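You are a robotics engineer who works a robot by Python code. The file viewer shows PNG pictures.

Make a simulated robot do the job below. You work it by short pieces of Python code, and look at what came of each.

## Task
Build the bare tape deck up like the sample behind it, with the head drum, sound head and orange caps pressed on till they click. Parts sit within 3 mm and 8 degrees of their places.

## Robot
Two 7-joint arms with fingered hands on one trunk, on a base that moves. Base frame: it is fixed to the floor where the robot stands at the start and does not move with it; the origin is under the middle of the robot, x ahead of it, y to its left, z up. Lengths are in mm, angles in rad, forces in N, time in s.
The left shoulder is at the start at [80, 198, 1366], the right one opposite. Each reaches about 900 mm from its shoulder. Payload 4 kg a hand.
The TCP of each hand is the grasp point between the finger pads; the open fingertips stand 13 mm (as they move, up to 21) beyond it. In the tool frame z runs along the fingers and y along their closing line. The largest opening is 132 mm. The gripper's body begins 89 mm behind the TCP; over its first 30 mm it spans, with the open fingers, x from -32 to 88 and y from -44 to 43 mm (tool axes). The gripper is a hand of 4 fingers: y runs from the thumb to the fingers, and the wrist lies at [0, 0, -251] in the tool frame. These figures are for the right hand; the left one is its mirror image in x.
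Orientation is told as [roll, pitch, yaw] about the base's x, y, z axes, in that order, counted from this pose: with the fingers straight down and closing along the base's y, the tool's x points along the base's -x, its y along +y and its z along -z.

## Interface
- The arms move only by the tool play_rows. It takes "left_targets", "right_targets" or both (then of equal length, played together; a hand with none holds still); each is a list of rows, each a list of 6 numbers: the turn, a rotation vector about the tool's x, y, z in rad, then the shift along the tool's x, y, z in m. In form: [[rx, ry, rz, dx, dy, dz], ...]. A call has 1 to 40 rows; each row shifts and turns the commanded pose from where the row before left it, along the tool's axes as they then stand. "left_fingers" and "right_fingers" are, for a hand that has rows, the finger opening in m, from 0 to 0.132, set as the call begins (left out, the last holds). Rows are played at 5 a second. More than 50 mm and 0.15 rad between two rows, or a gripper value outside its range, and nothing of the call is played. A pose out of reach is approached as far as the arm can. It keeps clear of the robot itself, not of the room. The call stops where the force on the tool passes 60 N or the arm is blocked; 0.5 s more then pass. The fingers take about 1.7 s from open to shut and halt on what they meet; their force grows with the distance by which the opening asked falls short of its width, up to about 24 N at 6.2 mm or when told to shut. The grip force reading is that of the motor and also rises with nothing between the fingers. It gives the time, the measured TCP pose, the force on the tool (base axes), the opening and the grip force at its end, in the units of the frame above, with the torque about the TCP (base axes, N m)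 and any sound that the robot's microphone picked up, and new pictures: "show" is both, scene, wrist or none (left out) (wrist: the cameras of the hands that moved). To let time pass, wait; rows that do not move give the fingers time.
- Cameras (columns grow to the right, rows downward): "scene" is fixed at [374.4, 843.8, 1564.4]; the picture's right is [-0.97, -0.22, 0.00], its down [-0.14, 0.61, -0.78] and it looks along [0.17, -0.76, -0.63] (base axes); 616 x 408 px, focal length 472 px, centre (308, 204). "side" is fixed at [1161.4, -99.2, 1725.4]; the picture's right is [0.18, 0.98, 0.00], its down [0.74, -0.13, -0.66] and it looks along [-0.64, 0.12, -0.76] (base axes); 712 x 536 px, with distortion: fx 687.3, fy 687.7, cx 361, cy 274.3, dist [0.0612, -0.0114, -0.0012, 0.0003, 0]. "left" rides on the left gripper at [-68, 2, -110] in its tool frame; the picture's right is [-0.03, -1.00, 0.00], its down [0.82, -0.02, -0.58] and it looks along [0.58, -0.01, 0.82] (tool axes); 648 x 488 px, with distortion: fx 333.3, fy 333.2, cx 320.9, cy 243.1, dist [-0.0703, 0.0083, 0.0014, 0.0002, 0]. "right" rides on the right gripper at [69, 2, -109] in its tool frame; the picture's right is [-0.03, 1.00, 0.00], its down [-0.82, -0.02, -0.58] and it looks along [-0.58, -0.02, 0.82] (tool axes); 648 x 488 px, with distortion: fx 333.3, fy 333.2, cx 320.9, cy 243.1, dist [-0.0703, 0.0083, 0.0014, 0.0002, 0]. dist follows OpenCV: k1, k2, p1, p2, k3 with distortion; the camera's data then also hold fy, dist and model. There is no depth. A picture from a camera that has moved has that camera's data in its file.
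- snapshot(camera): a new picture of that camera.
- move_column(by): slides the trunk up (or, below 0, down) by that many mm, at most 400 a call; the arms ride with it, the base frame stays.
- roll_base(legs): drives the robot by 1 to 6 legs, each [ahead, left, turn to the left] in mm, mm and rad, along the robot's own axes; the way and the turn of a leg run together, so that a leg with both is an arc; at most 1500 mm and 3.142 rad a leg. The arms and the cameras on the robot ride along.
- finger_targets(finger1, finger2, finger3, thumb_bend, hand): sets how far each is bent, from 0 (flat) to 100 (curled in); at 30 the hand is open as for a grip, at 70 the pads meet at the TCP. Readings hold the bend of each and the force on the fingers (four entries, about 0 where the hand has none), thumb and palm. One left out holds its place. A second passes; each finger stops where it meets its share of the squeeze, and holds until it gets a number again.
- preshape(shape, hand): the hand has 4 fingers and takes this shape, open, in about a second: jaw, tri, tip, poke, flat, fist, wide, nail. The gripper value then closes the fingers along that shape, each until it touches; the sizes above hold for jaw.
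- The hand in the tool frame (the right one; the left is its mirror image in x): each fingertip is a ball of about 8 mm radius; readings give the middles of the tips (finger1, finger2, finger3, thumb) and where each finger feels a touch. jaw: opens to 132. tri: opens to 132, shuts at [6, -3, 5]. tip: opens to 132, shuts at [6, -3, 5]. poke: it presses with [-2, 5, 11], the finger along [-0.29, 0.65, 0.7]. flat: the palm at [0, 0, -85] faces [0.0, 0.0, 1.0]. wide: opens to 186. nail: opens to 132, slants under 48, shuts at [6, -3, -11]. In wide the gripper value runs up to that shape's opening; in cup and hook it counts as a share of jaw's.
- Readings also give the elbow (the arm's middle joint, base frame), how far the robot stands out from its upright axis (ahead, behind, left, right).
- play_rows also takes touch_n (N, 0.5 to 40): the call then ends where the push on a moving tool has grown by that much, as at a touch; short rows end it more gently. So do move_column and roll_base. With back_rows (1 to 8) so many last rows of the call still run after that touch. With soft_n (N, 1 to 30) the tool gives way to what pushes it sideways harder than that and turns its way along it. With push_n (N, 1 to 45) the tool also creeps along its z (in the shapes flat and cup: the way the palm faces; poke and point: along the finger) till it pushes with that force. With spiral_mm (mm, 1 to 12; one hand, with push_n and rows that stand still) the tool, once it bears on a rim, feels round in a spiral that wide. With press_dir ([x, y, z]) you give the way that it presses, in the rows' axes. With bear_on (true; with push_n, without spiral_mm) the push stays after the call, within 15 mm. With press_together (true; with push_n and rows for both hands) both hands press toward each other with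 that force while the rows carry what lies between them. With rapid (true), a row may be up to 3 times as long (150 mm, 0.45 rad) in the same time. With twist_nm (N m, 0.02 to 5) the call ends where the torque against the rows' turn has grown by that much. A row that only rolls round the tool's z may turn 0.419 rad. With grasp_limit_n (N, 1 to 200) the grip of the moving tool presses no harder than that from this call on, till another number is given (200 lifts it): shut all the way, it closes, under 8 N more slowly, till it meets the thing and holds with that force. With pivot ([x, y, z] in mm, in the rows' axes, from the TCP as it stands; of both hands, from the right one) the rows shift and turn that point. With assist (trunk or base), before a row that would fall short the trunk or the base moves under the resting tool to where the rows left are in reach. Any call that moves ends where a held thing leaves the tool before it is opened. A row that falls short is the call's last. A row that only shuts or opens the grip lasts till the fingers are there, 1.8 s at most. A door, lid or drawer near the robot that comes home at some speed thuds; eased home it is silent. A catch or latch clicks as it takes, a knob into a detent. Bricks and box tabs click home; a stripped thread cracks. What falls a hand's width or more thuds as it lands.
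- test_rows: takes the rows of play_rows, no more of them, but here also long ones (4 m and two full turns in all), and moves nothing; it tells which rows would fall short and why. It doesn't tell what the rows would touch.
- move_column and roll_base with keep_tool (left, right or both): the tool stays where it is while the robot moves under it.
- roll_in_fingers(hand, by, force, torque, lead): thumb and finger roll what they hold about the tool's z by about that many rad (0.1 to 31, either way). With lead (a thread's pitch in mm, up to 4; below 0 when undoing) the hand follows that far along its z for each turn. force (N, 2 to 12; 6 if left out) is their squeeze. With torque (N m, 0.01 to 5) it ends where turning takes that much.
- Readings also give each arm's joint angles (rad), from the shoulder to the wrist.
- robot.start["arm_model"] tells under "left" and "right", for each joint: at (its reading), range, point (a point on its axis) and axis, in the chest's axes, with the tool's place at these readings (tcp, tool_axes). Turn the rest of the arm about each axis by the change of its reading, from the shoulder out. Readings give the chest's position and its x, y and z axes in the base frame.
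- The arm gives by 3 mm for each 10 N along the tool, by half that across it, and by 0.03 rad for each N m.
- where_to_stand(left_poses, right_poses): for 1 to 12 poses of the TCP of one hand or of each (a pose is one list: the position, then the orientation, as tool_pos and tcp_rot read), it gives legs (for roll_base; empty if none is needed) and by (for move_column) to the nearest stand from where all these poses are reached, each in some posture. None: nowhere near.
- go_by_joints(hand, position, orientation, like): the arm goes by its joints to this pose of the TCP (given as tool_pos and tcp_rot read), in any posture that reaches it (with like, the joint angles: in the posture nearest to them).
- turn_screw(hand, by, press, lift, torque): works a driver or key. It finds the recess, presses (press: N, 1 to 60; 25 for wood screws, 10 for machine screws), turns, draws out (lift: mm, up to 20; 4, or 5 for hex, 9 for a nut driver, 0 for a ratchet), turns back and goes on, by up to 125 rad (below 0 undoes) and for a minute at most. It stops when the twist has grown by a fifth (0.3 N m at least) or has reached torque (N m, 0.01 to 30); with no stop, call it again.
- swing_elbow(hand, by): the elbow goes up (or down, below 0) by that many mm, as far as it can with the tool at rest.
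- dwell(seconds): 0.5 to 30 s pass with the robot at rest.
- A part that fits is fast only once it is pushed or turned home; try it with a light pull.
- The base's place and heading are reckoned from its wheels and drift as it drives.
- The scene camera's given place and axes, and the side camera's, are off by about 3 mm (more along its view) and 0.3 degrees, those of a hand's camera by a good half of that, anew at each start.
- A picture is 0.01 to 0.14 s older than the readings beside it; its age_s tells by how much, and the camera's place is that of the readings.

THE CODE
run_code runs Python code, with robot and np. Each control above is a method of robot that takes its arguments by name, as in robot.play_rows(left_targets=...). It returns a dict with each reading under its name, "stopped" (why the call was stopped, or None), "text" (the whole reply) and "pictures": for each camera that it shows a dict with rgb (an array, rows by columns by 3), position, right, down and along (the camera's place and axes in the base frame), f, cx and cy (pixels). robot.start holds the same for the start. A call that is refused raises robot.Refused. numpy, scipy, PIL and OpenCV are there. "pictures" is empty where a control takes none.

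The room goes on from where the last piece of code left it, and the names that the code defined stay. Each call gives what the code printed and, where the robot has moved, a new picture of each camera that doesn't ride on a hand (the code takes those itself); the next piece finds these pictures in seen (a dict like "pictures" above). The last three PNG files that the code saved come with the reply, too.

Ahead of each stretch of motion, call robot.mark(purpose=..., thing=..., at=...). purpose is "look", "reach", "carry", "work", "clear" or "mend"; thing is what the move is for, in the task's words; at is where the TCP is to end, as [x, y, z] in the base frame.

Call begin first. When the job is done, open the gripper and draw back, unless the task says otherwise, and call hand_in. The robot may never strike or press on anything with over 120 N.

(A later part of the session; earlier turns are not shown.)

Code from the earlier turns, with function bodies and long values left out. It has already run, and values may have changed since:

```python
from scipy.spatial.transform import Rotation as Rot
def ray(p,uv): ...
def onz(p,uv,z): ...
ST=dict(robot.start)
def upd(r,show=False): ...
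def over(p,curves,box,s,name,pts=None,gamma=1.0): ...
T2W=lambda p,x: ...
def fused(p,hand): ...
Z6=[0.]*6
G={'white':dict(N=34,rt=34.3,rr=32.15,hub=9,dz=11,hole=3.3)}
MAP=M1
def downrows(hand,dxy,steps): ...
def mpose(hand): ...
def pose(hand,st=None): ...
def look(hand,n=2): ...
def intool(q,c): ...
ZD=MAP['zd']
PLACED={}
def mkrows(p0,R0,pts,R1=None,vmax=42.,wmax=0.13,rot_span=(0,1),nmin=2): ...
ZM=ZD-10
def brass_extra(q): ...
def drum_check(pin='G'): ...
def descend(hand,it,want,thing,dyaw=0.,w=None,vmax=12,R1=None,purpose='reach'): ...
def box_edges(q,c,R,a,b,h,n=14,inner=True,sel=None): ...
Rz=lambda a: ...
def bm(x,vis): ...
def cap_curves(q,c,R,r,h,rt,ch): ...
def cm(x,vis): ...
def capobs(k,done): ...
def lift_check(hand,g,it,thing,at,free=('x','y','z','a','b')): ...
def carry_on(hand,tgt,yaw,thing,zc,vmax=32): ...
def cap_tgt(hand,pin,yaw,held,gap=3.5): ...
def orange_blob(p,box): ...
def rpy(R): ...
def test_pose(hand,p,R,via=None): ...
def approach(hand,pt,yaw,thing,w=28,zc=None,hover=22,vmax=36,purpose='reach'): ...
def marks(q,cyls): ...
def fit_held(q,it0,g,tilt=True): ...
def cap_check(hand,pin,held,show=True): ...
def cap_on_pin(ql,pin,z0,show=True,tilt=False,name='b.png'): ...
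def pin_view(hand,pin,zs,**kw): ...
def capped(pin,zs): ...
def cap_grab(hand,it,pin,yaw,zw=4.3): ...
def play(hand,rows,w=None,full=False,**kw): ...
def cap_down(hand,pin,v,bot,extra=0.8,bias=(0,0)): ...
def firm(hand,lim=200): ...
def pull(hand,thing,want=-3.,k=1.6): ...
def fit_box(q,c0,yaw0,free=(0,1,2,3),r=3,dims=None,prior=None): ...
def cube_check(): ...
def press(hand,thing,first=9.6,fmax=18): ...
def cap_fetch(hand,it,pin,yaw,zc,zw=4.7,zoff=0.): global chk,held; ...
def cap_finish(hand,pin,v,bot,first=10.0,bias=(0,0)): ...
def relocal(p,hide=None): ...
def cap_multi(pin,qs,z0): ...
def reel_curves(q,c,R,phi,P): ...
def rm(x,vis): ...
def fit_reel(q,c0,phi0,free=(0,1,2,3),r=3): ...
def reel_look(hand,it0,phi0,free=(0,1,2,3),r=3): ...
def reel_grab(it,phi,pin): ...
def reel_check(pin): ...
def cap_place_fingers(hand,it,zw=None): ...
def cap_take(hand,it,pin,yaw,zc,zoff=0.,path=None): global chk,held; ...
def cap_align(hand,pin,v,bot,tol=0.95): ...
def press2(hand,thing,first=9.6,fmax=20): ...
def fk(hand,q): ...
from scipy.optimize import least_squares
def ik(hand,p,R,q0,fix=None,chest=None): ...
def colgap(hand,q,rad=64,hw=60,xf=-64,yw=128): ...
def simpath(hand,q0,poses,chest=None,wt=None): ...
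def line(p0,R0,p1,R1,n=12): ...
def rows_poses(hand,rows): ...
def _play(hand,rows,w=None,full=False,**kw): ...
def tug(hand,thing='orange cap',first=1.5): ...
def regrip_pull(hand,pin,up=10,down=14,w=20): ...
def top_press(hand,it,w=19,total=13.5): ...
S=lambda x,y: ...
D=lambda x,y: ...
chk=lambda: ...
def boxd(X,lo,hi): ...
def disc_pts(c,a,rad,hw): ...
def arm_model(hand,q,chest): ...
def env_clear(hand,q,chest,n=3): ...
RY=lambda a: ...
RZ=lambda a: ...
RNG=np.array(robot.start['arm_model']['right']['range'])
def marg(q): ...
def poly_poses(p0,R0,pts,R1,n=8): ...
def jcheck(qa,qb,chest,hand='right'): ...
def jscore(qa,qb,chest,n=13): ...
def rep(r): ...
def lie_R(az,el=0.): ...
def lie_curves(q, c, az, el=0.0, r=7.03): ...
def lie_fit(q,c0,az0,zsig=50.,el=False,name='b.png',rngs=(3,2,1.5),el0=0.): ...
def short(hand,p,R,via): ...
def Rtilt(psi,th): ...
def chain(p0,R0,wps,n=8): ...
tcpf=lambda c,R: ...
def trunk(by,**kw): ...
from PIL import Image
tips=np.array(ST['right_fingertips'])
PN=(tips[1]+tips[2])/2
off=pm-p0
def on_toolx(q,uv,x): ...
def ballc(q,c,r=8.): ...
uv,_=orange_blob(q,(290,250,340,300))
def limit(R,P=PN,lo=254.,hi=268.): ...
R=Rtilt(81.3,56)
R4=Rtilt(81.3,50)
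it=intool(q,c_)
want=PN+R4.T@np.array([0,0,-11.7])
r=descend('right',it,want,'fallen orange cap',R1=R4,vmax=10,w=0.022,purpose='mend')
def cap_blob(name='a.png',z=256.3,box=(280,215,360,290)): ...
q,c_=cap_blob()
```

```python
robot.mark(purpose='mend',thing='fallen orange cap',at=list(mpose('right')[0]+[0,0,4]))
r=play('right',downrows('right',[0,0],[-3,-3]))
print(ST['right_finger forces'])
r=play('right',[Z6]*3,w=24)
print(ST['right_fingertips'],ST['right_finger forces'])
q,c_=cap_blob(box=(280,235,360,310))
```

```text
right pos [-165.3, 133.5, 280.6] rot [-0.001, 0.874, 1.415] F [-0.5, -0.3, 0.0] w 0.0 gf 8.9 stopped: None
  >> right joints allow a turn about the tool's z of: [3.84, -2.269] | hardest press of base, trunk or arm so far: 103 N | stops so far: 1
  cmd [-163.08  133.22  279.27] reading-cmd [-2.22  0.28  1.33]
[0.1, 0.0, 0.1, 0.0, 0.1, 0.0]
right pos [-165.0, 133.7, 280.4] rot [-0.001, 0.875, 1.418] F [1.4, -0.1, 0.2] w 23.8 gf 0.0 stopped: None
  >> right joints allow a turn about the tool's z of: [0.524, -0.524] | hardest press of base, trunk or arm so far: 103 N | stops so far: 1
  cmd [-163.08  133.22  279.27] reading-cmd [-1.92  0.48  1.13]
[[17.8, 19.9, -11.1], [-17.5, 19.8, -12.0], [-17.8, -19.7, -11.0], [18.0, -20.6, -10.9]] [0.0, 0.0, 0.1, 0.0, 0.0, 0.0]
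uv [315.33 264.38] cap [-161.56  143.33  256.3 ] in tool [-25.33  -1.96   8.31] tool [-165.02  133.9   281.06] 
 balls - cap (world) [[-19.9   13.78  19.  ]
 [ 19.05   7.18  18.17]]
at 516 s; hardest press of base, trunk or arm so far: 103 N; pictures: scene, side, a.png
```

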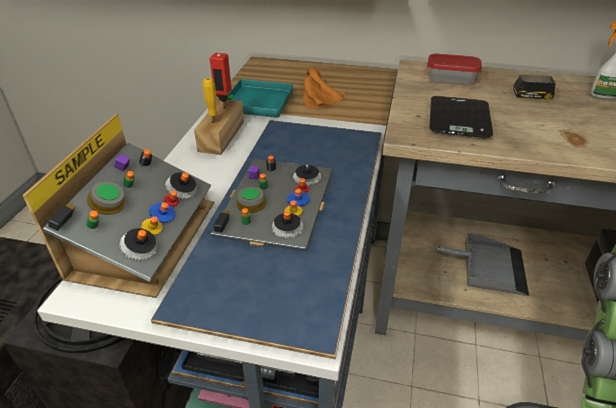

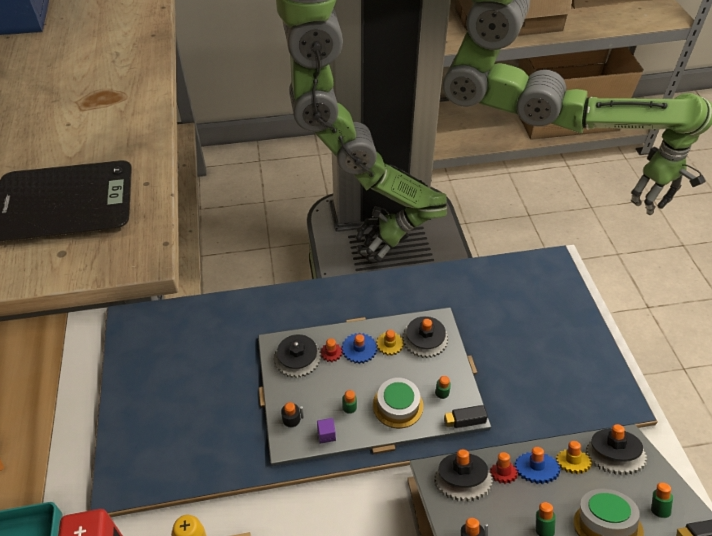

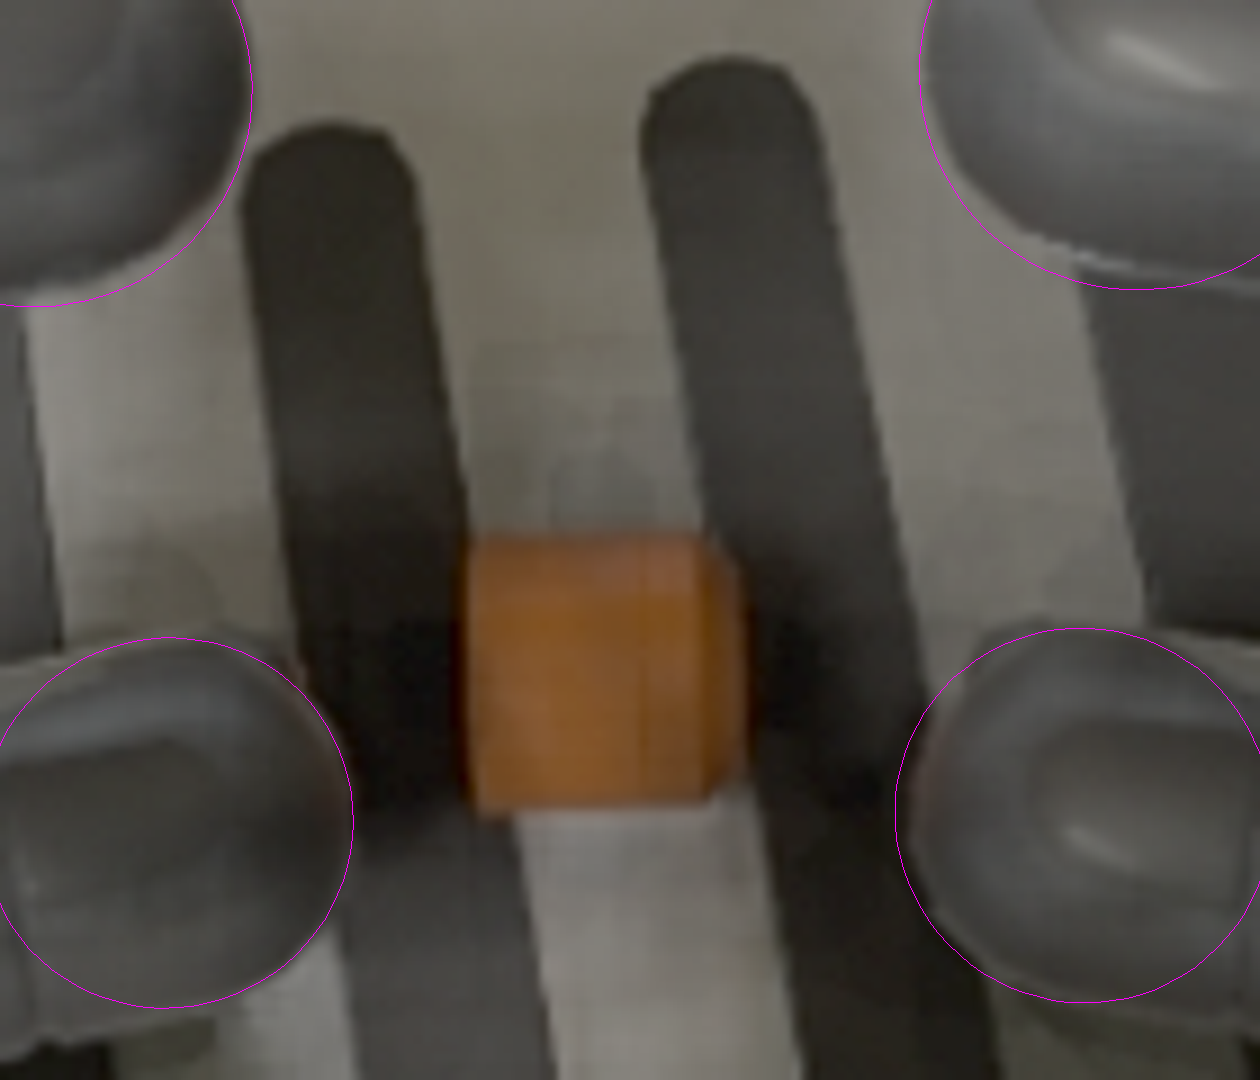

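```python
q,c2=cap_blob(box=(280,235,360,310)); assert np.linalg.norm(c2-c_)<0.8
c_=onz(q,np.array([[316.7,264.3]]),256.3)[0]; it=intool(q,c_); print(it)
PN=np.array([-18.,0,-11.2]); want=PN+R4.T@np.array([0,0,-7.9])
r=descend('right',it,want,'fallen orange cap',R1=R4,vmax=6,w=20,purpose='mend')
print(r['stopped'],ST['right_fingertips'],ST['right_finger forces'],ST['right_joint angles'])
q,c_=cap_blob(box=(280,235,360,310))
```

```text
uv [315.35 264.38] cap [-161.57  143.33  256.3 ] in tool [-25.33  -1.94   8.31] tool [-165.02  133.9   281.06] 
 balls - cap (world) [[-19.89  13.78  19.  ]
 [ 19.06   7.17  18.17]]
[-25.31  -1.34   8.32]
right pos [-165.6, 122.0, 271.0] rot [-0.001, 0.875, 1.418] F [-0.2, 0.3, 0.1] w 18.1 gf 0.1 stopped: None
  >> right joints allow a turn about the tool's z of: [0.0, 0.0] | hardest press of base, trunk or arm so far: 103 N | stops so far: 1
  cmd [-163.31  122.88  269.02] reading-cmd [-2.29 -0.88  1.98]
None [[17.6, 17.9, -10.9], [-18.8, 16.9, -11.6], [-18.6, -16.6, -11.3], [17.9, -18.3, -10.9]] [0.0, 0.1, 0.1, 0.0, 0.0, 0.0] [-1.578, -0.024, 0.346, 0.518, 0.845, -2.112, -0.73]
uv [317.17 286.54] cap [-160.78  143.81  256.3 ] in tool [-24.77  -0.98  -6.94] tool [-164.99  123.02  270.87] 
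 balls - cap (world) [[-17.72   2.49   7.56]
 [ 15.34  -2.97   7.54]]
at 518 s; hardest press of base, trunk or arm so far: 103 N; pictures: scene, side, a.png
```

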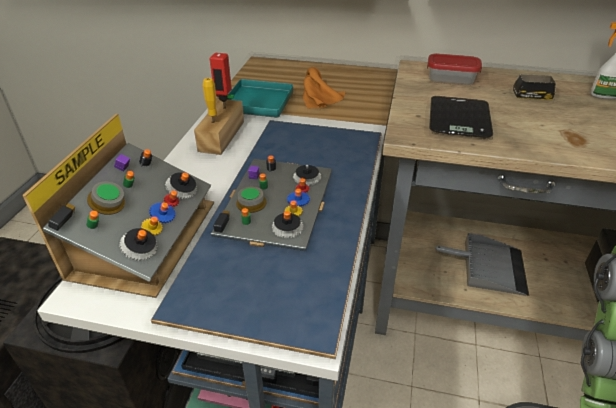

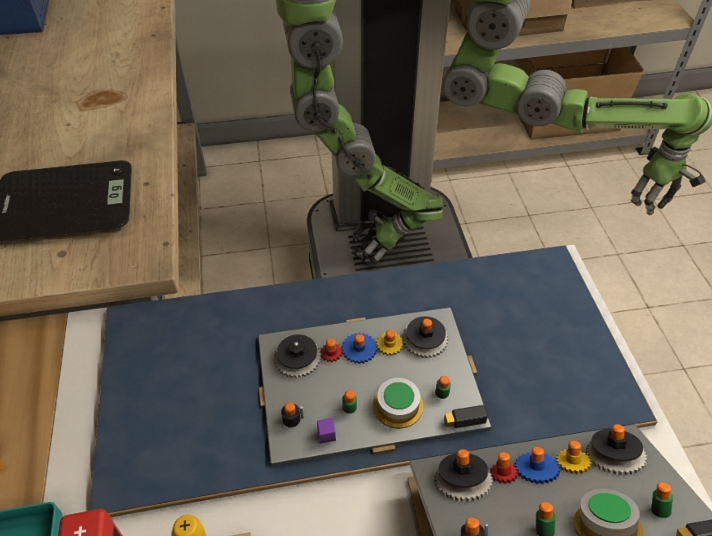

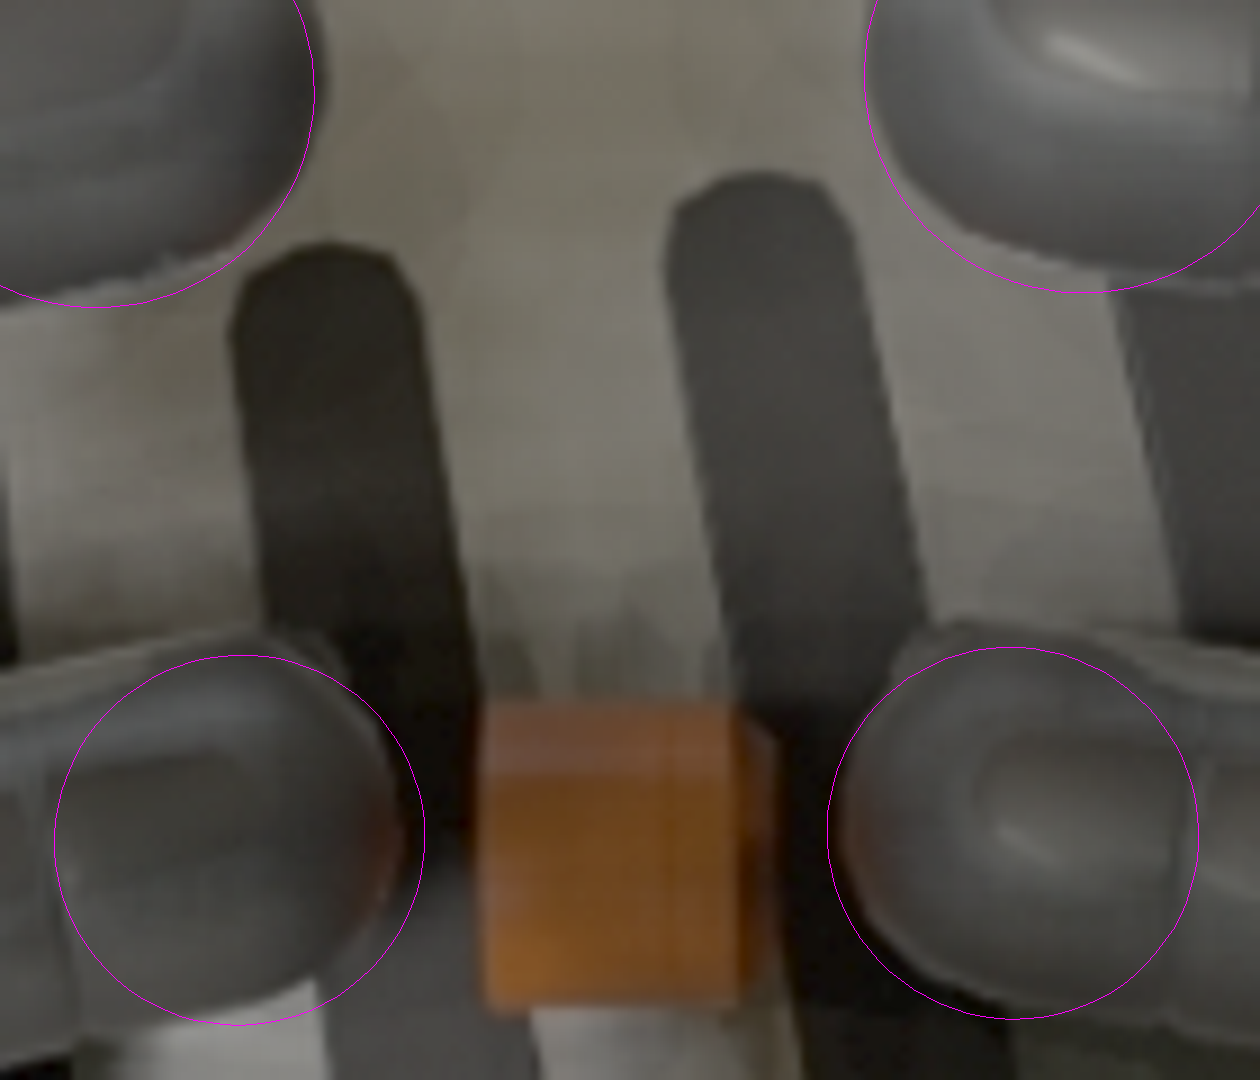

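```python
robot.mark(purpose='mend',thing='fallen orange cap',at=list(mpose('right')[0]))
r=play('right',[Z6]*5,w=0,grasp_limit_n=3)
print(ST['right_fingertips'],ST['right_finger forces'],r.get('right_touch'),r.get('right_mean force'))
q,c_=cap_blob(box=(280,235,360,310))
```

```text
right pos [-165.7, 122.1, 271.0] rot [-0.001, 0.875, 1.418] F [0.1, -0.3, 1.1] w 2.5 gf 3.1 stopped: None
  >> right joints allow a turn about the tool's z of: [0.0, -0.175] | hardest press of base, trunk or arm so far: 103 N | stops so far: 1
  cmd [-163.31  122.88  269.02] reading-cmd [-2.39 -0.78  1.98]
[[17.7, 5.0, -10.6], [-17.5, 12.5, -11.0], [-18.0, -13.2, -11.5], [18.7, -7.1, -11.1]] [0.0, 2.8, 3.1, 0.0, 0.1, 0.0] [None, [-20.8, 6.8, -9.1], [-19.5, -6.4, -9.5], None] [-0.05, 0.14, 0.3]
uv [317.3  293.35] cap [-160.42  146.65  256.3 ] in tool [-26.56  -0.97  -9.09] tool [-165.05  123.09  270.87] 
 balls - cap (world) [[-13.98  -2.23   8.17]
 [ 11.53  -5.45   8.12]]
at 520 s; hardest press of base, trunk or arm so far: 103 N; pictures: scene, side, a.png
```

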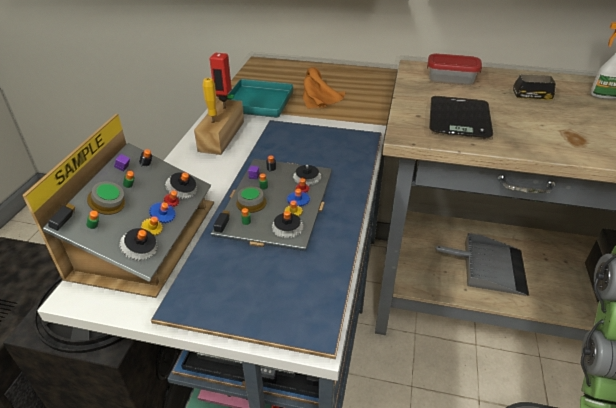

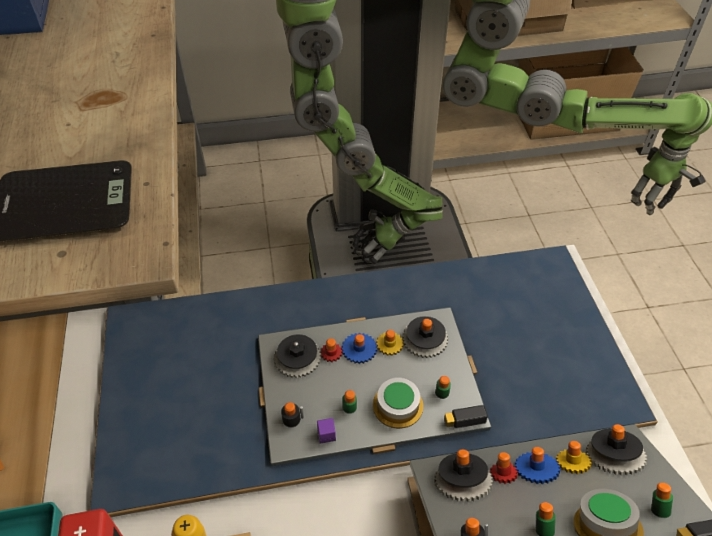

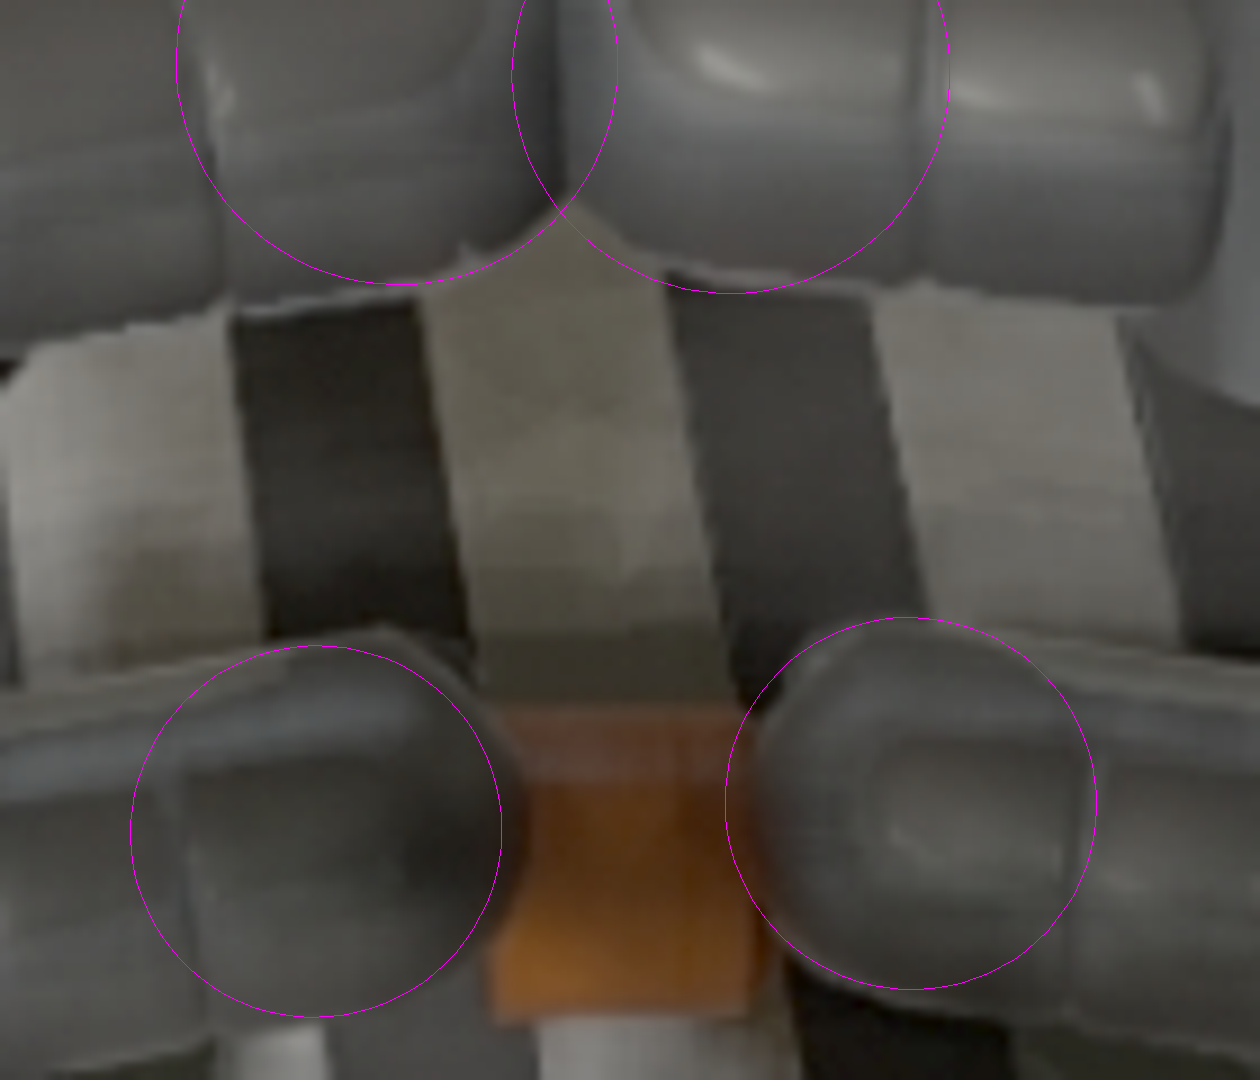

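```python
def state(tag):
    q=fused(look('right',10),'right'); im=q['rgb'].astype(float); w_=np.clip(im[...,0]-im[...,2]-8,0,None)
    col=w_[255:312,314:326].mean(1); lv=np.median(col[18:42]); 
    row=w_[278:286,295:345].mean(0)
    print(tag,'t',ST['time_s'],'F',ST['right_finger forces'][1:3],'touch',ST.get('right_touch'),'tips y',[t[1] for t in ST['right_fingertips']])
    return q
qs=[state('gripped')]
robot.mark(purpose='mend',thing='fallen orange cap',at=list(mpose('right')[0]+[0,0,3]))
r=play('right',downrows('right',[0,0],[-1.5,-1.5])); qs.append(state('lifted'))
r=upd(robot.dwell(seconds=4)); qs.append(state('4 s')); print(r.get('right_mean force'),r.get('heard'))
def strip(qs,name='a.png',box=(285,250,355,320),k=8):
    ims=[Image.fromarray((255*np.clip(q['rgb']/160.,0,1)**0.6).astype(np.uint8)).crop(box).resize(((box[2]-box[0])*k,(box[3]-box[1])*k),Image.BICUBIC) for q in qs]
    o=Image.new('RGB',(sum(i.width for i in ims),ims[0].height)); x=0
    for i in ims: o.paste(i,(x,0)); x+=i.width
    o.save(name)
strip(qs)
```

```text
gripped t 519.9 F [2.8, 3.1] touch [None, [-20.8, 6.8, -9.1], [-19.5, -6.4, -9.5], None] tips y [5.0, 12.5, -13.2, -7.1]
right pos [-166.3, 123.5, 274.2] rot [0.0, 0.875, 1.415] F [-0.1, -0.4, -0.2] w 2.5 gf 3.2 stopped: None
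  >> right joints allow a turn about the tool's z of: [0.175, -0.175] | hardest press of base, trunk or arm so far: 103 N | stops so far: 1
  cmd [-163.31  122.88  272.02] reading-cmd [-2.99  0.62  2.18]
lifted t 520.6 F [2.6, 3.0] touch [None, [-21.4, 7.2, -8.1], [-20.2, -6.3, -9.0], None] tips y [5.0, 12.5, -13.2, -7.1]
4 s t 524.6 F [2.6, 3.1] touch [None, [-21.2, 7.5, -9.7], [-20.7, -6.5, -9.2], None] tips y [5.0, 12.5, -13.2, -7.1]
[0.06, 0.05, -0.04] None
at 525 s; hardest press of base, trunk or arm so far: 103 N; pictures: scene, side, a.png
```

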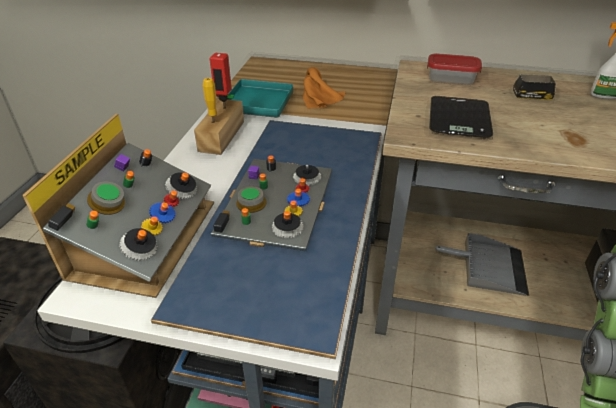

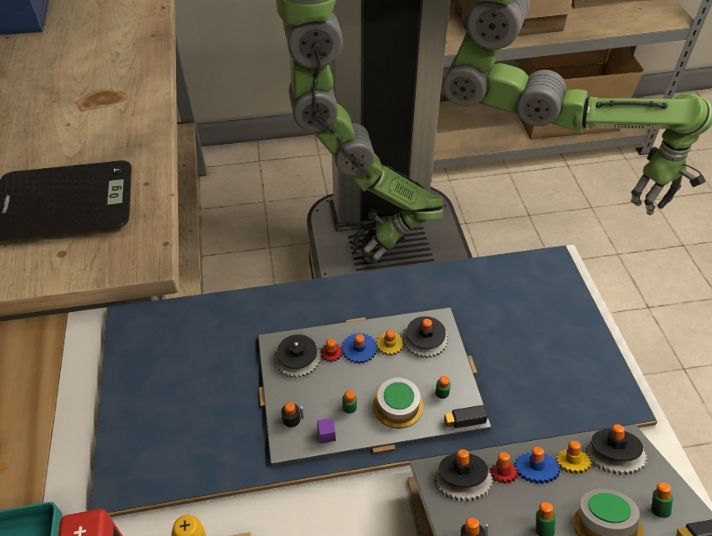

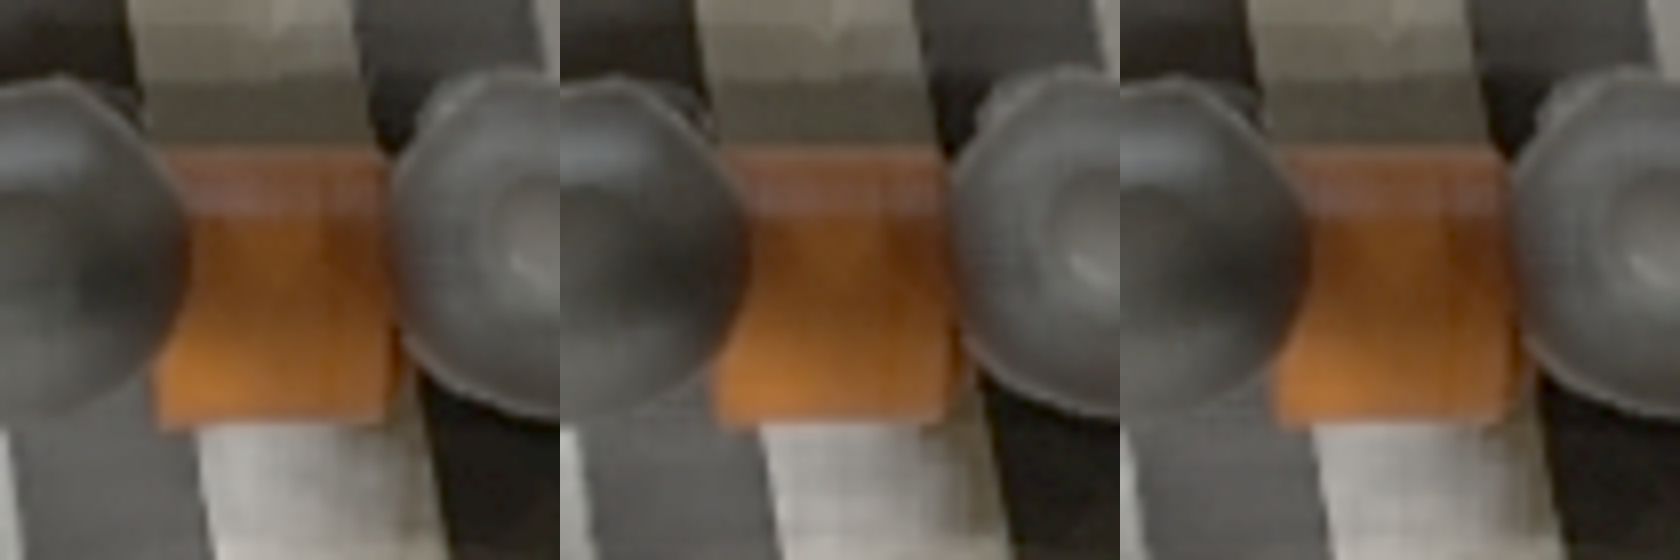

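```python
print(np.array(robot.start['arm_model']['right']['range']))
print(ST['chest position'],ST['left_joint angles'],ST['left_elbow'])
d=qs[2]['rgb'].astype(float)-qs[1]['rgb'].astype(float)
for q_ in qs:
    im=q_['rgb'].astype(float); w_=im[...,0]-im[...,2]
    print(np.round(w_[276:286,303:340].mean(0)).astype(int))
```

```text
[[-1.87  1.87]
 [-1.15  2.16]
 [-0.45  1.66]
 [ 0.03  2.57]
 [-2.86  2.86]
 [-2.86  2.86]
 [-3.    3.  ]]
[-213.6, 226.0, 978.7] [1.04, -0.26, 1.522, 0.522, 0.799, -2.238, 1.763] [-68.3, 532.6, 800.9]
[ 4  5  6  8 11 17 23 28 29 30 31 32 34 35 35 36 36 36 36 36 34 33 31 29 27 26 26 25 24 21 16 12 10  7  6  4  3]
[ 4  5  6  8 11 16 21 24 26 28 30 31 32 33 34 35 35 35 34 34 32 30 29 28 26 25 25 24 22 20 16 12  9  7  5  4  3]
[ 4  5  6  7 10 16 21 25 27 29 30 32 33 34 35 35 35 35 34 34 32 31 29 27 26 25 25 24 22 20 16 12  9  6  5  4  2]
at 525 s; hardest press of base, trunk or arm so far: 103 N; pictures: none, as the robot has not moved
```

```python
q0=np.array(ST['right_joint angles']); ch0=np.array([-214.7,225.8,982.]); p0,R0=mpose('right')
HELD=np.array([-24.2,-0.5,-6.1])   # cap middle in the tool
def summ(Q,ch): return 'marg %.2f q4min %.2f |q6|min %.2f col %.0f env %s end %s'%(min(marg(q) for q in Q),Q[:,3].min(),np.abs(Q[:,5]).min(),min(colgap('right',q) for q in Q[::2]),min(env_clear('right',q,ch,1)[0] for q in Q[::2]),Q[-1].round(2))
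for H in (250,320,385):
  for psi,th,yc in ((90,50,-40),(110,50,-20),(135,50,20),(135,30,20),(150,50,20)):
    ch=ch0+[0,0,H]; R1=Rtilt(psi,th); e=np.array([475,yc,ZM+7])-R1@HELD
    s=p0+[0,0,H]
    poses=poly_poses(s,R0,[s+[60,-5,30],[130,90,s[2]+170],[270,50,905],[370,20+0.3*yc,945],e+[-20,3,35],e],R1,n=5)
    Q=simpath('right',q0,poses,ch); t=fk('right',Q[-1])[2]+ch
    print(H,psi,th,'err %.0f'%np.linalg.norm(t-e),summ(Q,ch))
```

```text
250 90 50 err 3 marg 0.00 q4min 0.25 |q6|min 1.96 col 71 env (-7, 'fing', 'deck') end [-0.17  1.17  0.    0.25 -0.21 -1.96 -2.28]
250 110 50 err 3 marg 0.01 q4min 0.55 |q6|min 1.92 col 72 env (-2, 'fing', 'deck') end [-0.2   0.61  0.41  0.73 -0.24 -1.92 -2.75]
250 135 50 err 3 marg -0.60 q4min -0.56 |q6|min 1.16 col 60 env (-1, 'fing', 'deck') end [-0.23  0.41  1.48 -0.56 -0.57 -1.16 -3.  ]
250 135 30 err 85 marg 0.01 q4min 0.56 |q6|min 2.18 col 63 env (48, 'fing', 'table') end [-0.15  0.8  -0.27  1.75  0.51 -2.51 -2.99]
250 150 50 err 3 marg -1.41 q4min -1.37 |q6|min 0.66 col 57 env (4, 'fing', 'deck') end [-0.17  0.8   1.44 -1.23 -0.95 -0.66 -3.  ]
320 90 50 err 20 marg 0.01 q4min 0.34 |q6|min 1.89 col 76 env (6, 'fing', 'deck') end [-0.17  1.13 -0.18  0.41 -0.25 -1.89 -2.27]
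320 110 50 err 3 marg 0.15 q4min 0.55 |q6|min 1.75 col 74 env (-2, 'fing', 'deck') end [-0.2   0.68  0.21  0.67 -0.33 -1.75 -2.69]
320 135 50 err 3 marg -0.22 q4min -0.19 |q6|min 1.16 col 62 env (-1, 'fing', 'deck') end [-0.23  0.28  1.23 -0.19 -0.57 -1.16 -3.  ]
320 135 30 err 115 marg 0.00 q4min 0.56 |q6|min 2.18 col 63 env (56, 'fing', 'table') end [-0.18  0.67 -0.27  1.8   0.4  -2.38 -3.  ]
320 150 50 err 3 marg -0.36 q4min -0.13 |q6|min 0.91 col 49 env (5, 'fing', 'deck') end [-0.17  0.05  1.43 -0.13 -0.54 -0.91 -3.37]
385 90 50 err 45 marg 0.08 q4min 0.30 |q6|min 1.80 col 78 env (28, 'fing', 'table') end [-0.17  1.01 -0.1   0.35 -0.3  -1.8  -2.24]
385 110 50 err 3 marg 0.18 q4min 0.38 |q6|min 1.50 col 77 env (-2, 'fing', 'deck') end [-0.2   0.91 -0.04  0.38 -0.48 -1.5  -2.55]
385 135 50 err 3 marg 0.00 q4min 0.21 |q6|min 1.16 col 68 env (-1, 'fing', 'deck') end [-0.23  0.29  0.82  0.21 -0.57 -1.16 -3.  ]
385 135 30 err 142 marg 0.01 q4min 0.56 |q6|min 2.00 col 63 env (58, 'fing', 'table') end [-0.21  0.6  -0.33  1.82  0.29 -2.26 -2.99]
385 150 50 err 2 marg -0.26 q4min -0.07 |q6|min 0.80 col 50 env (4, 'fing', 'deck') end [-0.17  0.13  1.17 -0.07 -0.67 -0.8  -3.26]
at 525 s; hardest press of base, trunk or arm so far: 103 N; pictures: none, as the robot has not moved
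```

```python
A3=np.r_[MAP['xy']['A'],ZD+37+3.5+6]
def plan(H,psi1,th1,yc,xc=470,th2=82,psi3=90,fwd=0,verbose=False):
    ch=ch0+[0,0,H]; R1=Rtilt(psi1,th1); c=np.array([xc,yc,ZM+7]); e=c-R1@HELD; s=p0+[0,0,H]
    Q1=simpath('right',q0,poly_poses(s,R0,[s+[60,-5,30],[130,90,s[2]+170],[270,50,905],[370,20+0.5*yc,945],e+[-20,3,35],e],R1,n=3),ch)
    e1=np.linalg.norm(fk('right',Q1[-1])[2]+ch-e)
    R2=Rtilt(psi1+90,th2); e2p=tcpf(c+[0,0,2],R2); ch2=ch+[fwd,0,0]
    Q1b=simpath('right',Q1[-1],chain(e,R1,[(e+[0,0,30]-[fwd,0,0],R1)],6),ch)
    Q2=simpath('right',Q1b[-1],chain(e+[0,0,30],R1,[(e2p+[0,0,25],R2),(e2p,R2)],8),ch2)
    e2=np.linalg.norm(fk('right',Q2[-1])[2]+ch2-e2p)
    R3_=Rtilt(psi3,th2-90); e3p=tcpf(A3,R3_)
    Q3=simpath('right',Q2[-1],chain(e2p,R2,[(e2p+[0,0,25],R2),(e3p+[0,0,15],R3_),(e3p,R3_)],8),ch2)
    e3=np.linalg.norm(fk('right',Q3[-1])[2]+ch2-e3p)
    sc=lambda Q:(round(min(marg(q) for q in Q),2),round(np.abs(Q[:,5]).min(),2))
    print(H,psi1,th1,yc,'fwd',fwd,'| S1',round(e1),sc(Q1),'| S2',round(e2),sc(Q2),Q2[-1].round(1),'| S3',round(e3),sc(Q3),Q3[-1].round(1))
    return Q1,Q2,Q3
for psi1 in (45,60,75):
  for th1 in (10,35):
    for H in (250,330):
        plan(H,psi1,th1,-100,fwd=200)
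```

```text
250 45 10 -100 fwd 200 | S1 3 (np.float64(0.01), np.float64(2.15)) | S2 3 (np.float64(0.02), np.float64(1.18)) [-0.2 -0.9  1.1  1.4 -1.1 -1.2 -2.9] | S3 3 (np.float64(-0.06), np.float64(1.18)) [ 0.3  0.5  1.2  0.1  1.  -2.4 -2.5]
330 45 10 -100 fwd 200 | S1 12 (np.float64(0.03), np.float64(1.81)) | S2 12 (np.float64(0.08), np.float64(1.16)) [-0.2 -0.5  0.3  1.7 -1.1 -1.2 -2.8] | S3 12 (np.float64(-0.35), np.float64(1.16)) [ 0.3  0.4  1.2 -0.   0.8 -2.  -2.8]
250 45 35 -100 fwd 200 | S1 57 (np.float64(-0.07), np.float64(2.2)) | S2 278 (np.float64(0.16), np.float64(1.16)) [-0.1  0.8 -0.1  0.2 -1.5 -1.2 -2.2] | S3 137 (np.float64(0.01), np.float64(1.11)) [ 0.2  1.3 -0.2  0.3  0.7 -1.8 -2.8]
330 45 35 -100 fwd 200 | S1 76 (np.float64(0.02), np.float64(2.2)) | S2 111 (np.float64(0.0), np.float64(1.09)) [-0.1  0.2 -0.5  1.7 -1.2 -1.1 -2.8] | S3 74 (np.float64(-0.45), np.float64(1.09)) [ 0.3  1.3 -0.4  0.7  0.8 -2.  -2.7]
250 60 10 -100 fwd 200 | S1 3 (np.float64(0.01), np.float64(2.14)) | S2 11 (np.float64(-0.54), np.float64(0.69)) [-0.   0.  -1.   2.6 -1.1 -0.7 -3.3] | S3 15 (np.float64(-0.54), np.float64(0.7)) [ 0.3  1.4 -1.   1.6  1.4 -2.9 -2.1]
330 60 10 -100 fwd 200 | S1 8 (np.float64(0.06), np.float64(1.86)) | S2 8 (np.float64(0.03), np.float64(0.57)) [ 0.  -0.9  0.8  1.5 -1.5 -0.6 -2.8] | S3 8 (np.float64(-0.12), np.float64(0.57)) [ 0.3  0.4  1.1  0.1  0.9 -2.1 -2.7]
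250 60 35 -100 fwd 200 | S1 33 (np.float64(-0.02), np.float64(2.2)) | S2 171 (np.float64(-0.66), np.float64(1.01)) [ 0.   1.9 -1.  -0.6 -2.2 -1.4 -1.3] | S3 72 (np.float64(-1.04), np.float64(0.52)) [ 0.1  1.9 -0.2 -1.  -0.7 -0.5 -2.7]
330 60 35 -100 fwd 200 | S1 52 (np.float64(0.05), np.float64(2.05)) | S2 149 (np.float64(-0.44), np.float64(1.1)) [ 0.   1.5 -0.9 -0.4 -2.2 -1.4 -1.3] | S3 87 (np.float64(-1.03), np.float64(0.37)) [ 0.1  1.8 -0.3 -1.  -0.9 -0.4 -2.5]
250 75 10 -100 fwd 200 | S1 3 (np.float64(0.02), np.float64(2.12)) | S2 55 (np.float64(-0.4), np.float64(0.13)) [ 0.2 -0.2 -0.9  2.5 -1.2 -0.1 -3.4] | S3 59 (np.float64(-0.47), np.float64(0.14)) [ 0.3  1.1 -0.8  1.7  1.5 -2.9 -2. ]
330 75 10 -100 fwd 200 | S1 3 (np.float64(0.03), np.float64(1.71)) | S2 130 (np.float64(0.03), np.float64(1.73)) [ 0.   0.4 -0.1  1.8  0.1 -2.  -3. ] | S3 85 (np.float64(-0.15), np.float64(2.03)) [ 0.5  1.4 -0.5  0.5  1.8 -2.4 -1.8]
250 75 35 -100 fwd 200 | S1 6 (np.float64(0.05), np.float64(2.06)) | S2 6 (np.float64(-0.14), np.float64(0.17)) [ 0.4 -1.2  1.1  1.6 -2.1  0.2 -2.7] | S3 6 (np.float64(-0.97), np.float64(0.18)) [ 0.3  0.5  1.3 -0.1 -3.8  2.3 -1.1]
330 75 35 -100 fwd 200 | S1 26 (np.float64(0.01), np.float64(1.92)) | S2 26 (np.float64(-0.01), np.float64(0.2)) [ 0.4 -0.6  0.1  2.  -1.8  0.2 -3. ] | S3 26 (np.float64(-0.85), np.float64(0.2)) [ 0.3  0.4  1.3 -0.  -3.7  2.1 -1. ]
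at 525 s; hardest press of base, trunk or arm so far: 103 N; pictures: none, as the robot has not moved
```

```python
def bestik(p,R,ch,q0):
    ch=np.array(ch,float); mid=RNG.mean(1); half=(RNG[:,1]-RNG[:,0])/2
    def f(q):
        P,A,t,Rt=fk('right',q); return np.r_[(t+ch-p),200*Rot.from_matrix(R.T@Rt).as_rotvec(),1.5*((q-mid)/half)**3]
    s=least_squares(f,np.array(q0,float)); return s.x,np.abs(s.fun[:6]).max()
print(G.get('reel'), PLACED.get('A') if 'PLACED' in globals() else None)
for H in (270,330):
  for psi1,th1,yc in ((50,15,-20),(60,15,20),(70,20,20),(70,20,80)):
    c=np.array([475,yc,ZM+7]); R1=Rtilt(psi1,th1); ch=ch0+[0,0,H]
    q1,e1=bestik(c-R1@HELD,R1,ch,[-0.1,0.6,0.5,0.6,0.3,-2.3,-1.9]); o='%d %d %d %d S1 %.0f m%.2f'%(H,psi1,th1,yc,e1,marg(q1))
    for bx,by in ((-60,224),(0,224),(-30,130)):
        ch2=np.array([bx,by,982+H]); R2=Rtilt(psi1+90,80); q2,e2=bestik(tcpf(c,R2),R2,ch2,[0.4,-0.5,0.6,1.5,-1.3,-1.2,-2.4])
        R3_=Rtilt(75,-10); q3,e3=bestik(tcpf(A3,R3_),R3_,ch2,[0,0.6,0.5,0.6,0.3,-2.3,-2.2])
        o+=' | %d,%d S2 %.0f m%.2f col%.0f S3 %.0f m%.2f'%(bx,by,e2,marg(q2),colgap('right',q2),e3,marg(q3))
    print(o,q1.round(1),q2.round(1),q3.round(1))
```

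```text
None None
270 50 15 -20 S1 1 m0.25 | -60,224 S2 0 m0.17 col61 S3 0 m0.45 | 0,224 S2 0 m0.13 col71 S3 0 m0.35 | -30,130 S2 0 m0.37 col87 S3 0 m0.42 [ 0.   1.4 -0.2  0.3  0.5 -2.  -1.8] [-0.7 -0.6  1.1  1.1 -0.9 -1.7 -2.6] [ 0.2  0.4  1.   0.5  1.1 -2.4 -2. ]
270 60 15 20 S1 0 m0.36 | -60,224 S2 0 m0.09 col66 S3 0 m0.45 | 0,224 S2 0 m0.07 col77 S3 0 m0.35 | -30,130 S2 0 m0.29 col91 S3 0 m0.42 [-0.   1.2 -0.1  0.4  0.5 -2.1 -1.9] [-0.8 -0.7  1.1  1.2 -0.9 -1.6 -2.7] [ 0.2  0.4  1.   0.5  1.1 -2.4 -2. ]
270 70 20 20 S1 1 m0.26 | -60,224 S2 0 m-0.05 col54 S3 0 m0.45 | 0,224 S2 0 m-0.09 col66 S3 0 m0.35 | -30,130 S2 0 m0.12 col88 S3 0 m0.42 [-0.1  1.3 -0.2  0.3  0.3 -2.  -2.1] [-0.7 -0.8  1.   1.4 -1.  -1.3 -2.9] [ 0.2  0.4  1.   0.5  1.1 -2.4 -2. ]
270 70 20 80 S1 4 m0.25 | -60,224 S2 0 m0.05 col76 S3 0 m0.45 | 0,224 S2 0 m0.04 col86 S3 0 m0.35 | -30,130 S2 0 m0.25 col95 S3 0 m0.42 [-0.2  1.4 -0.2  0.3  0.4 -2.  -2. ] [-0.9 -0.7  1.1  1.1 -1.  -1.5 -2.8] [ 0.2  0.4  1.   0.5  1.1 -2.4 -2. ]
330 50 15 -20 S1 7 m0.24 | -60,224 S2 0 m0.38 col61 S3 0 m0.59 | 0,224 S2 0 m0.30 col71 S3 0 m0.51 | -30,130 S2 0 m0.55 col87 S3 0 m0.57 [ 0.   1.3 -0.2  0.3  0.4 -1.8 -1.9] [-0.7 -0.6  1.1  0.9 -0.9 -1.7 -2.4] [ 0.2  0.3  0.9  0.6  1.  -2.3 -2.2]
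330 60 15 20 S1 5 m0.25 | -60,224 S2 0 m0.32 col66 S3 0 m0.59 | 0,224 S2 0 m0.23 col77 S3 0 m0.51 | -30,130 S2 0 m0.48 col91 S3 0 m0.57 [-0.   1.3 -0.2  0.3  0.4 -1.8 -2. ] [-0.8 -0.6  1.1  0.9 -1.  -1.5 -2.5] [ 0.2  0.3  0.9  0.6  1.  -2.3 -2.2]
330 70 20 20 S1 7 m0.25 | -60,224 S2 0 m0.23 col54 S3 0 m0.59 | 0,224 S2 0 m0.11 col66 S3 0 m0.51 | -30,130 S2 0 m0.33 col88 S3 0 m0.57 [-0.1  1.3 -0.2  0.3  0.3 -1.8 -2.1] [-0.7 -0.7  1.   1.1 -1.1 -1.3 -2.7] [ 0.2  0.3  0.9  0.6  1.  -2.3 -2.2]
330 70 20 80 S1 10 m0.24 | -60,224 S2 0 m0.29 col76 S3 0 m0.59 | 0,224 S2 0 m0.22 col87 S3 0 m0.51 | -30,130 S2 0 m0.44 col95 S3 0 m0.57 [-0.2  1.3 -0.2  0.3  0.3 -1.8 -2. ] [-0.9 -0.6  1.1  0.9 -1.1 -1.4 -2.6] [ 0.2  0.3  0.9  0.6  1.  -2.3 -2.2]
at 525 s; hardest press of base, trunk or arm so far: 103 N; pictures: none, as the robot has not moved
```

```python
robot.mark(purpose='mend',thing='fallen orange cap',at=list(mpose('right')[0]+[0,0,385]))
r=trunk(385); print(r.get('heard'),r.get('right_touch'),ST['chest position'],ST['time_s'])
qs.append(state('up')); strip([qs[2],qs[-1]])
```

```text
right pos [-166.9, 124.3, 659.0] rot [-0.001, 0.873, 1.418] F [-0.1, 0.5, 0.6] w 2.7 gf 2.4 stopped: None
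  trunk moved 381.5 [] [0.0, 2.6, 2.9, 0.1, 0.0, 0.0]
None [None, [-21.1, 7.4, -9.1], [-19.4, -6.0, -9.3], None] [-216.0, 226.0, 1360.2] 530.0
up t 530.0 F [2.6, 2.9] touch [None, [-21.1, 7.4, -9.1], [-19.4, -6.0, -9.3], None] tips y [5.0, 12.5, -13.2, -7.1]
at 530 s; hardest press of base, trunk or arm so far: 103 N; pictures: scene, side, a.png
```

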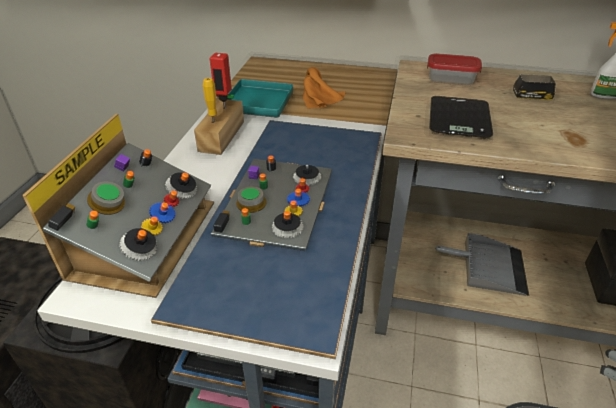

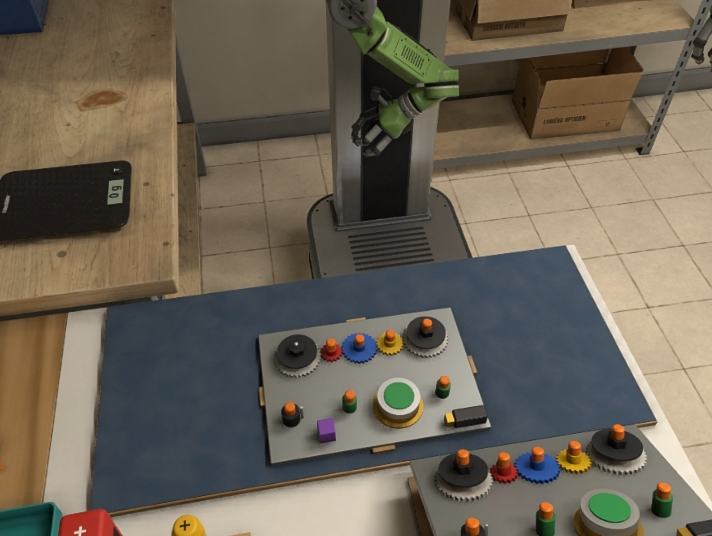

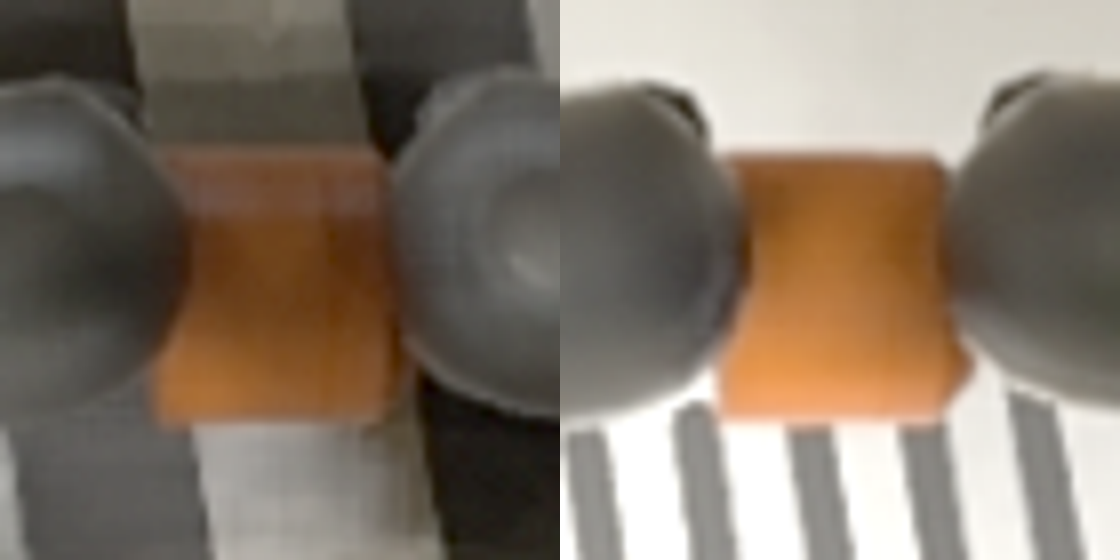

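```python
R5=Rtilt(60,15); pc,Rc=pose('right'); offr=mpose('right')[0]-pc
e=np.array([291,74,935.])-R5@HELD
pts=[pc+[110,-2,25],[130,92,800],e]
rows=mkrows(pc,Rc,pts,R5,vmax=26,rot_span=(0.05,0.95)); print(len(rows))
Q=simpath('right',ST['right_joint angles'],rows_poses('right',rows)); print(summ(Q,np.array(ST['chest position'])))
tx=robot.test_rows(right_targets=[[float(x) for x in r] for r in rows])['text']; print(tx[:400])
if tx.startswith('every') and len(rows)<=40:
    robot.mark(purpose='mend',thing='fallen orange cap',at=list(e))
    r=play('right',rows); print(r.get('heard'),ST['right_joint angles'],ST['chest position'])
    qs.append(state('swept')); strip([qs[-2],qs[-1]])
```

```text
30
marg 0.14 q4min 0.54 |q6|min 2.16 col 51 env (47, 'j3', 'column') end [-0.18 -0.06  1.04  0.88  0.94 -2.72 -1.35]
every row is in reach
right fingertips at the last pose, as now bent (base frame): [[264.0, 43.0, 953.0], [274.0, 77.0, 943.0], [296.0, 65.0, 943.0], [274.0, 37.0, 953.0]]
right pos [276.5, 54.0, 935.7] rot [0.0, 0.268, 1.048] F [-1.0, 0.1, 0.1] w 2.5 gf 2.9 stopped: None
  >> right joints allow a turn about the tool's z of: [4.712, -1.745] | hardest press of base, trunk or arm so far: 103 N | stops so far: 1
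  cmd [278.09  52.64 935.37] reading-cmd [-1.59  1.36  0.33]
None [-0.19, -0.079, 1.08, 0.826, 0.88, -2.642, -1.407] [-212.7, 226.6, 1366.6]
swept t 536.7 F [2.5, 2.8] touch [None, [-20.5, 7.1, -7.3], [-21.1, -6.3, -7.3], None] tips y [5.0, 12.5, -13.2, -7.1]
at 537 s; hardest press of base, trunk or arm so far: 103 N; pictures: scene, side, a.png
```

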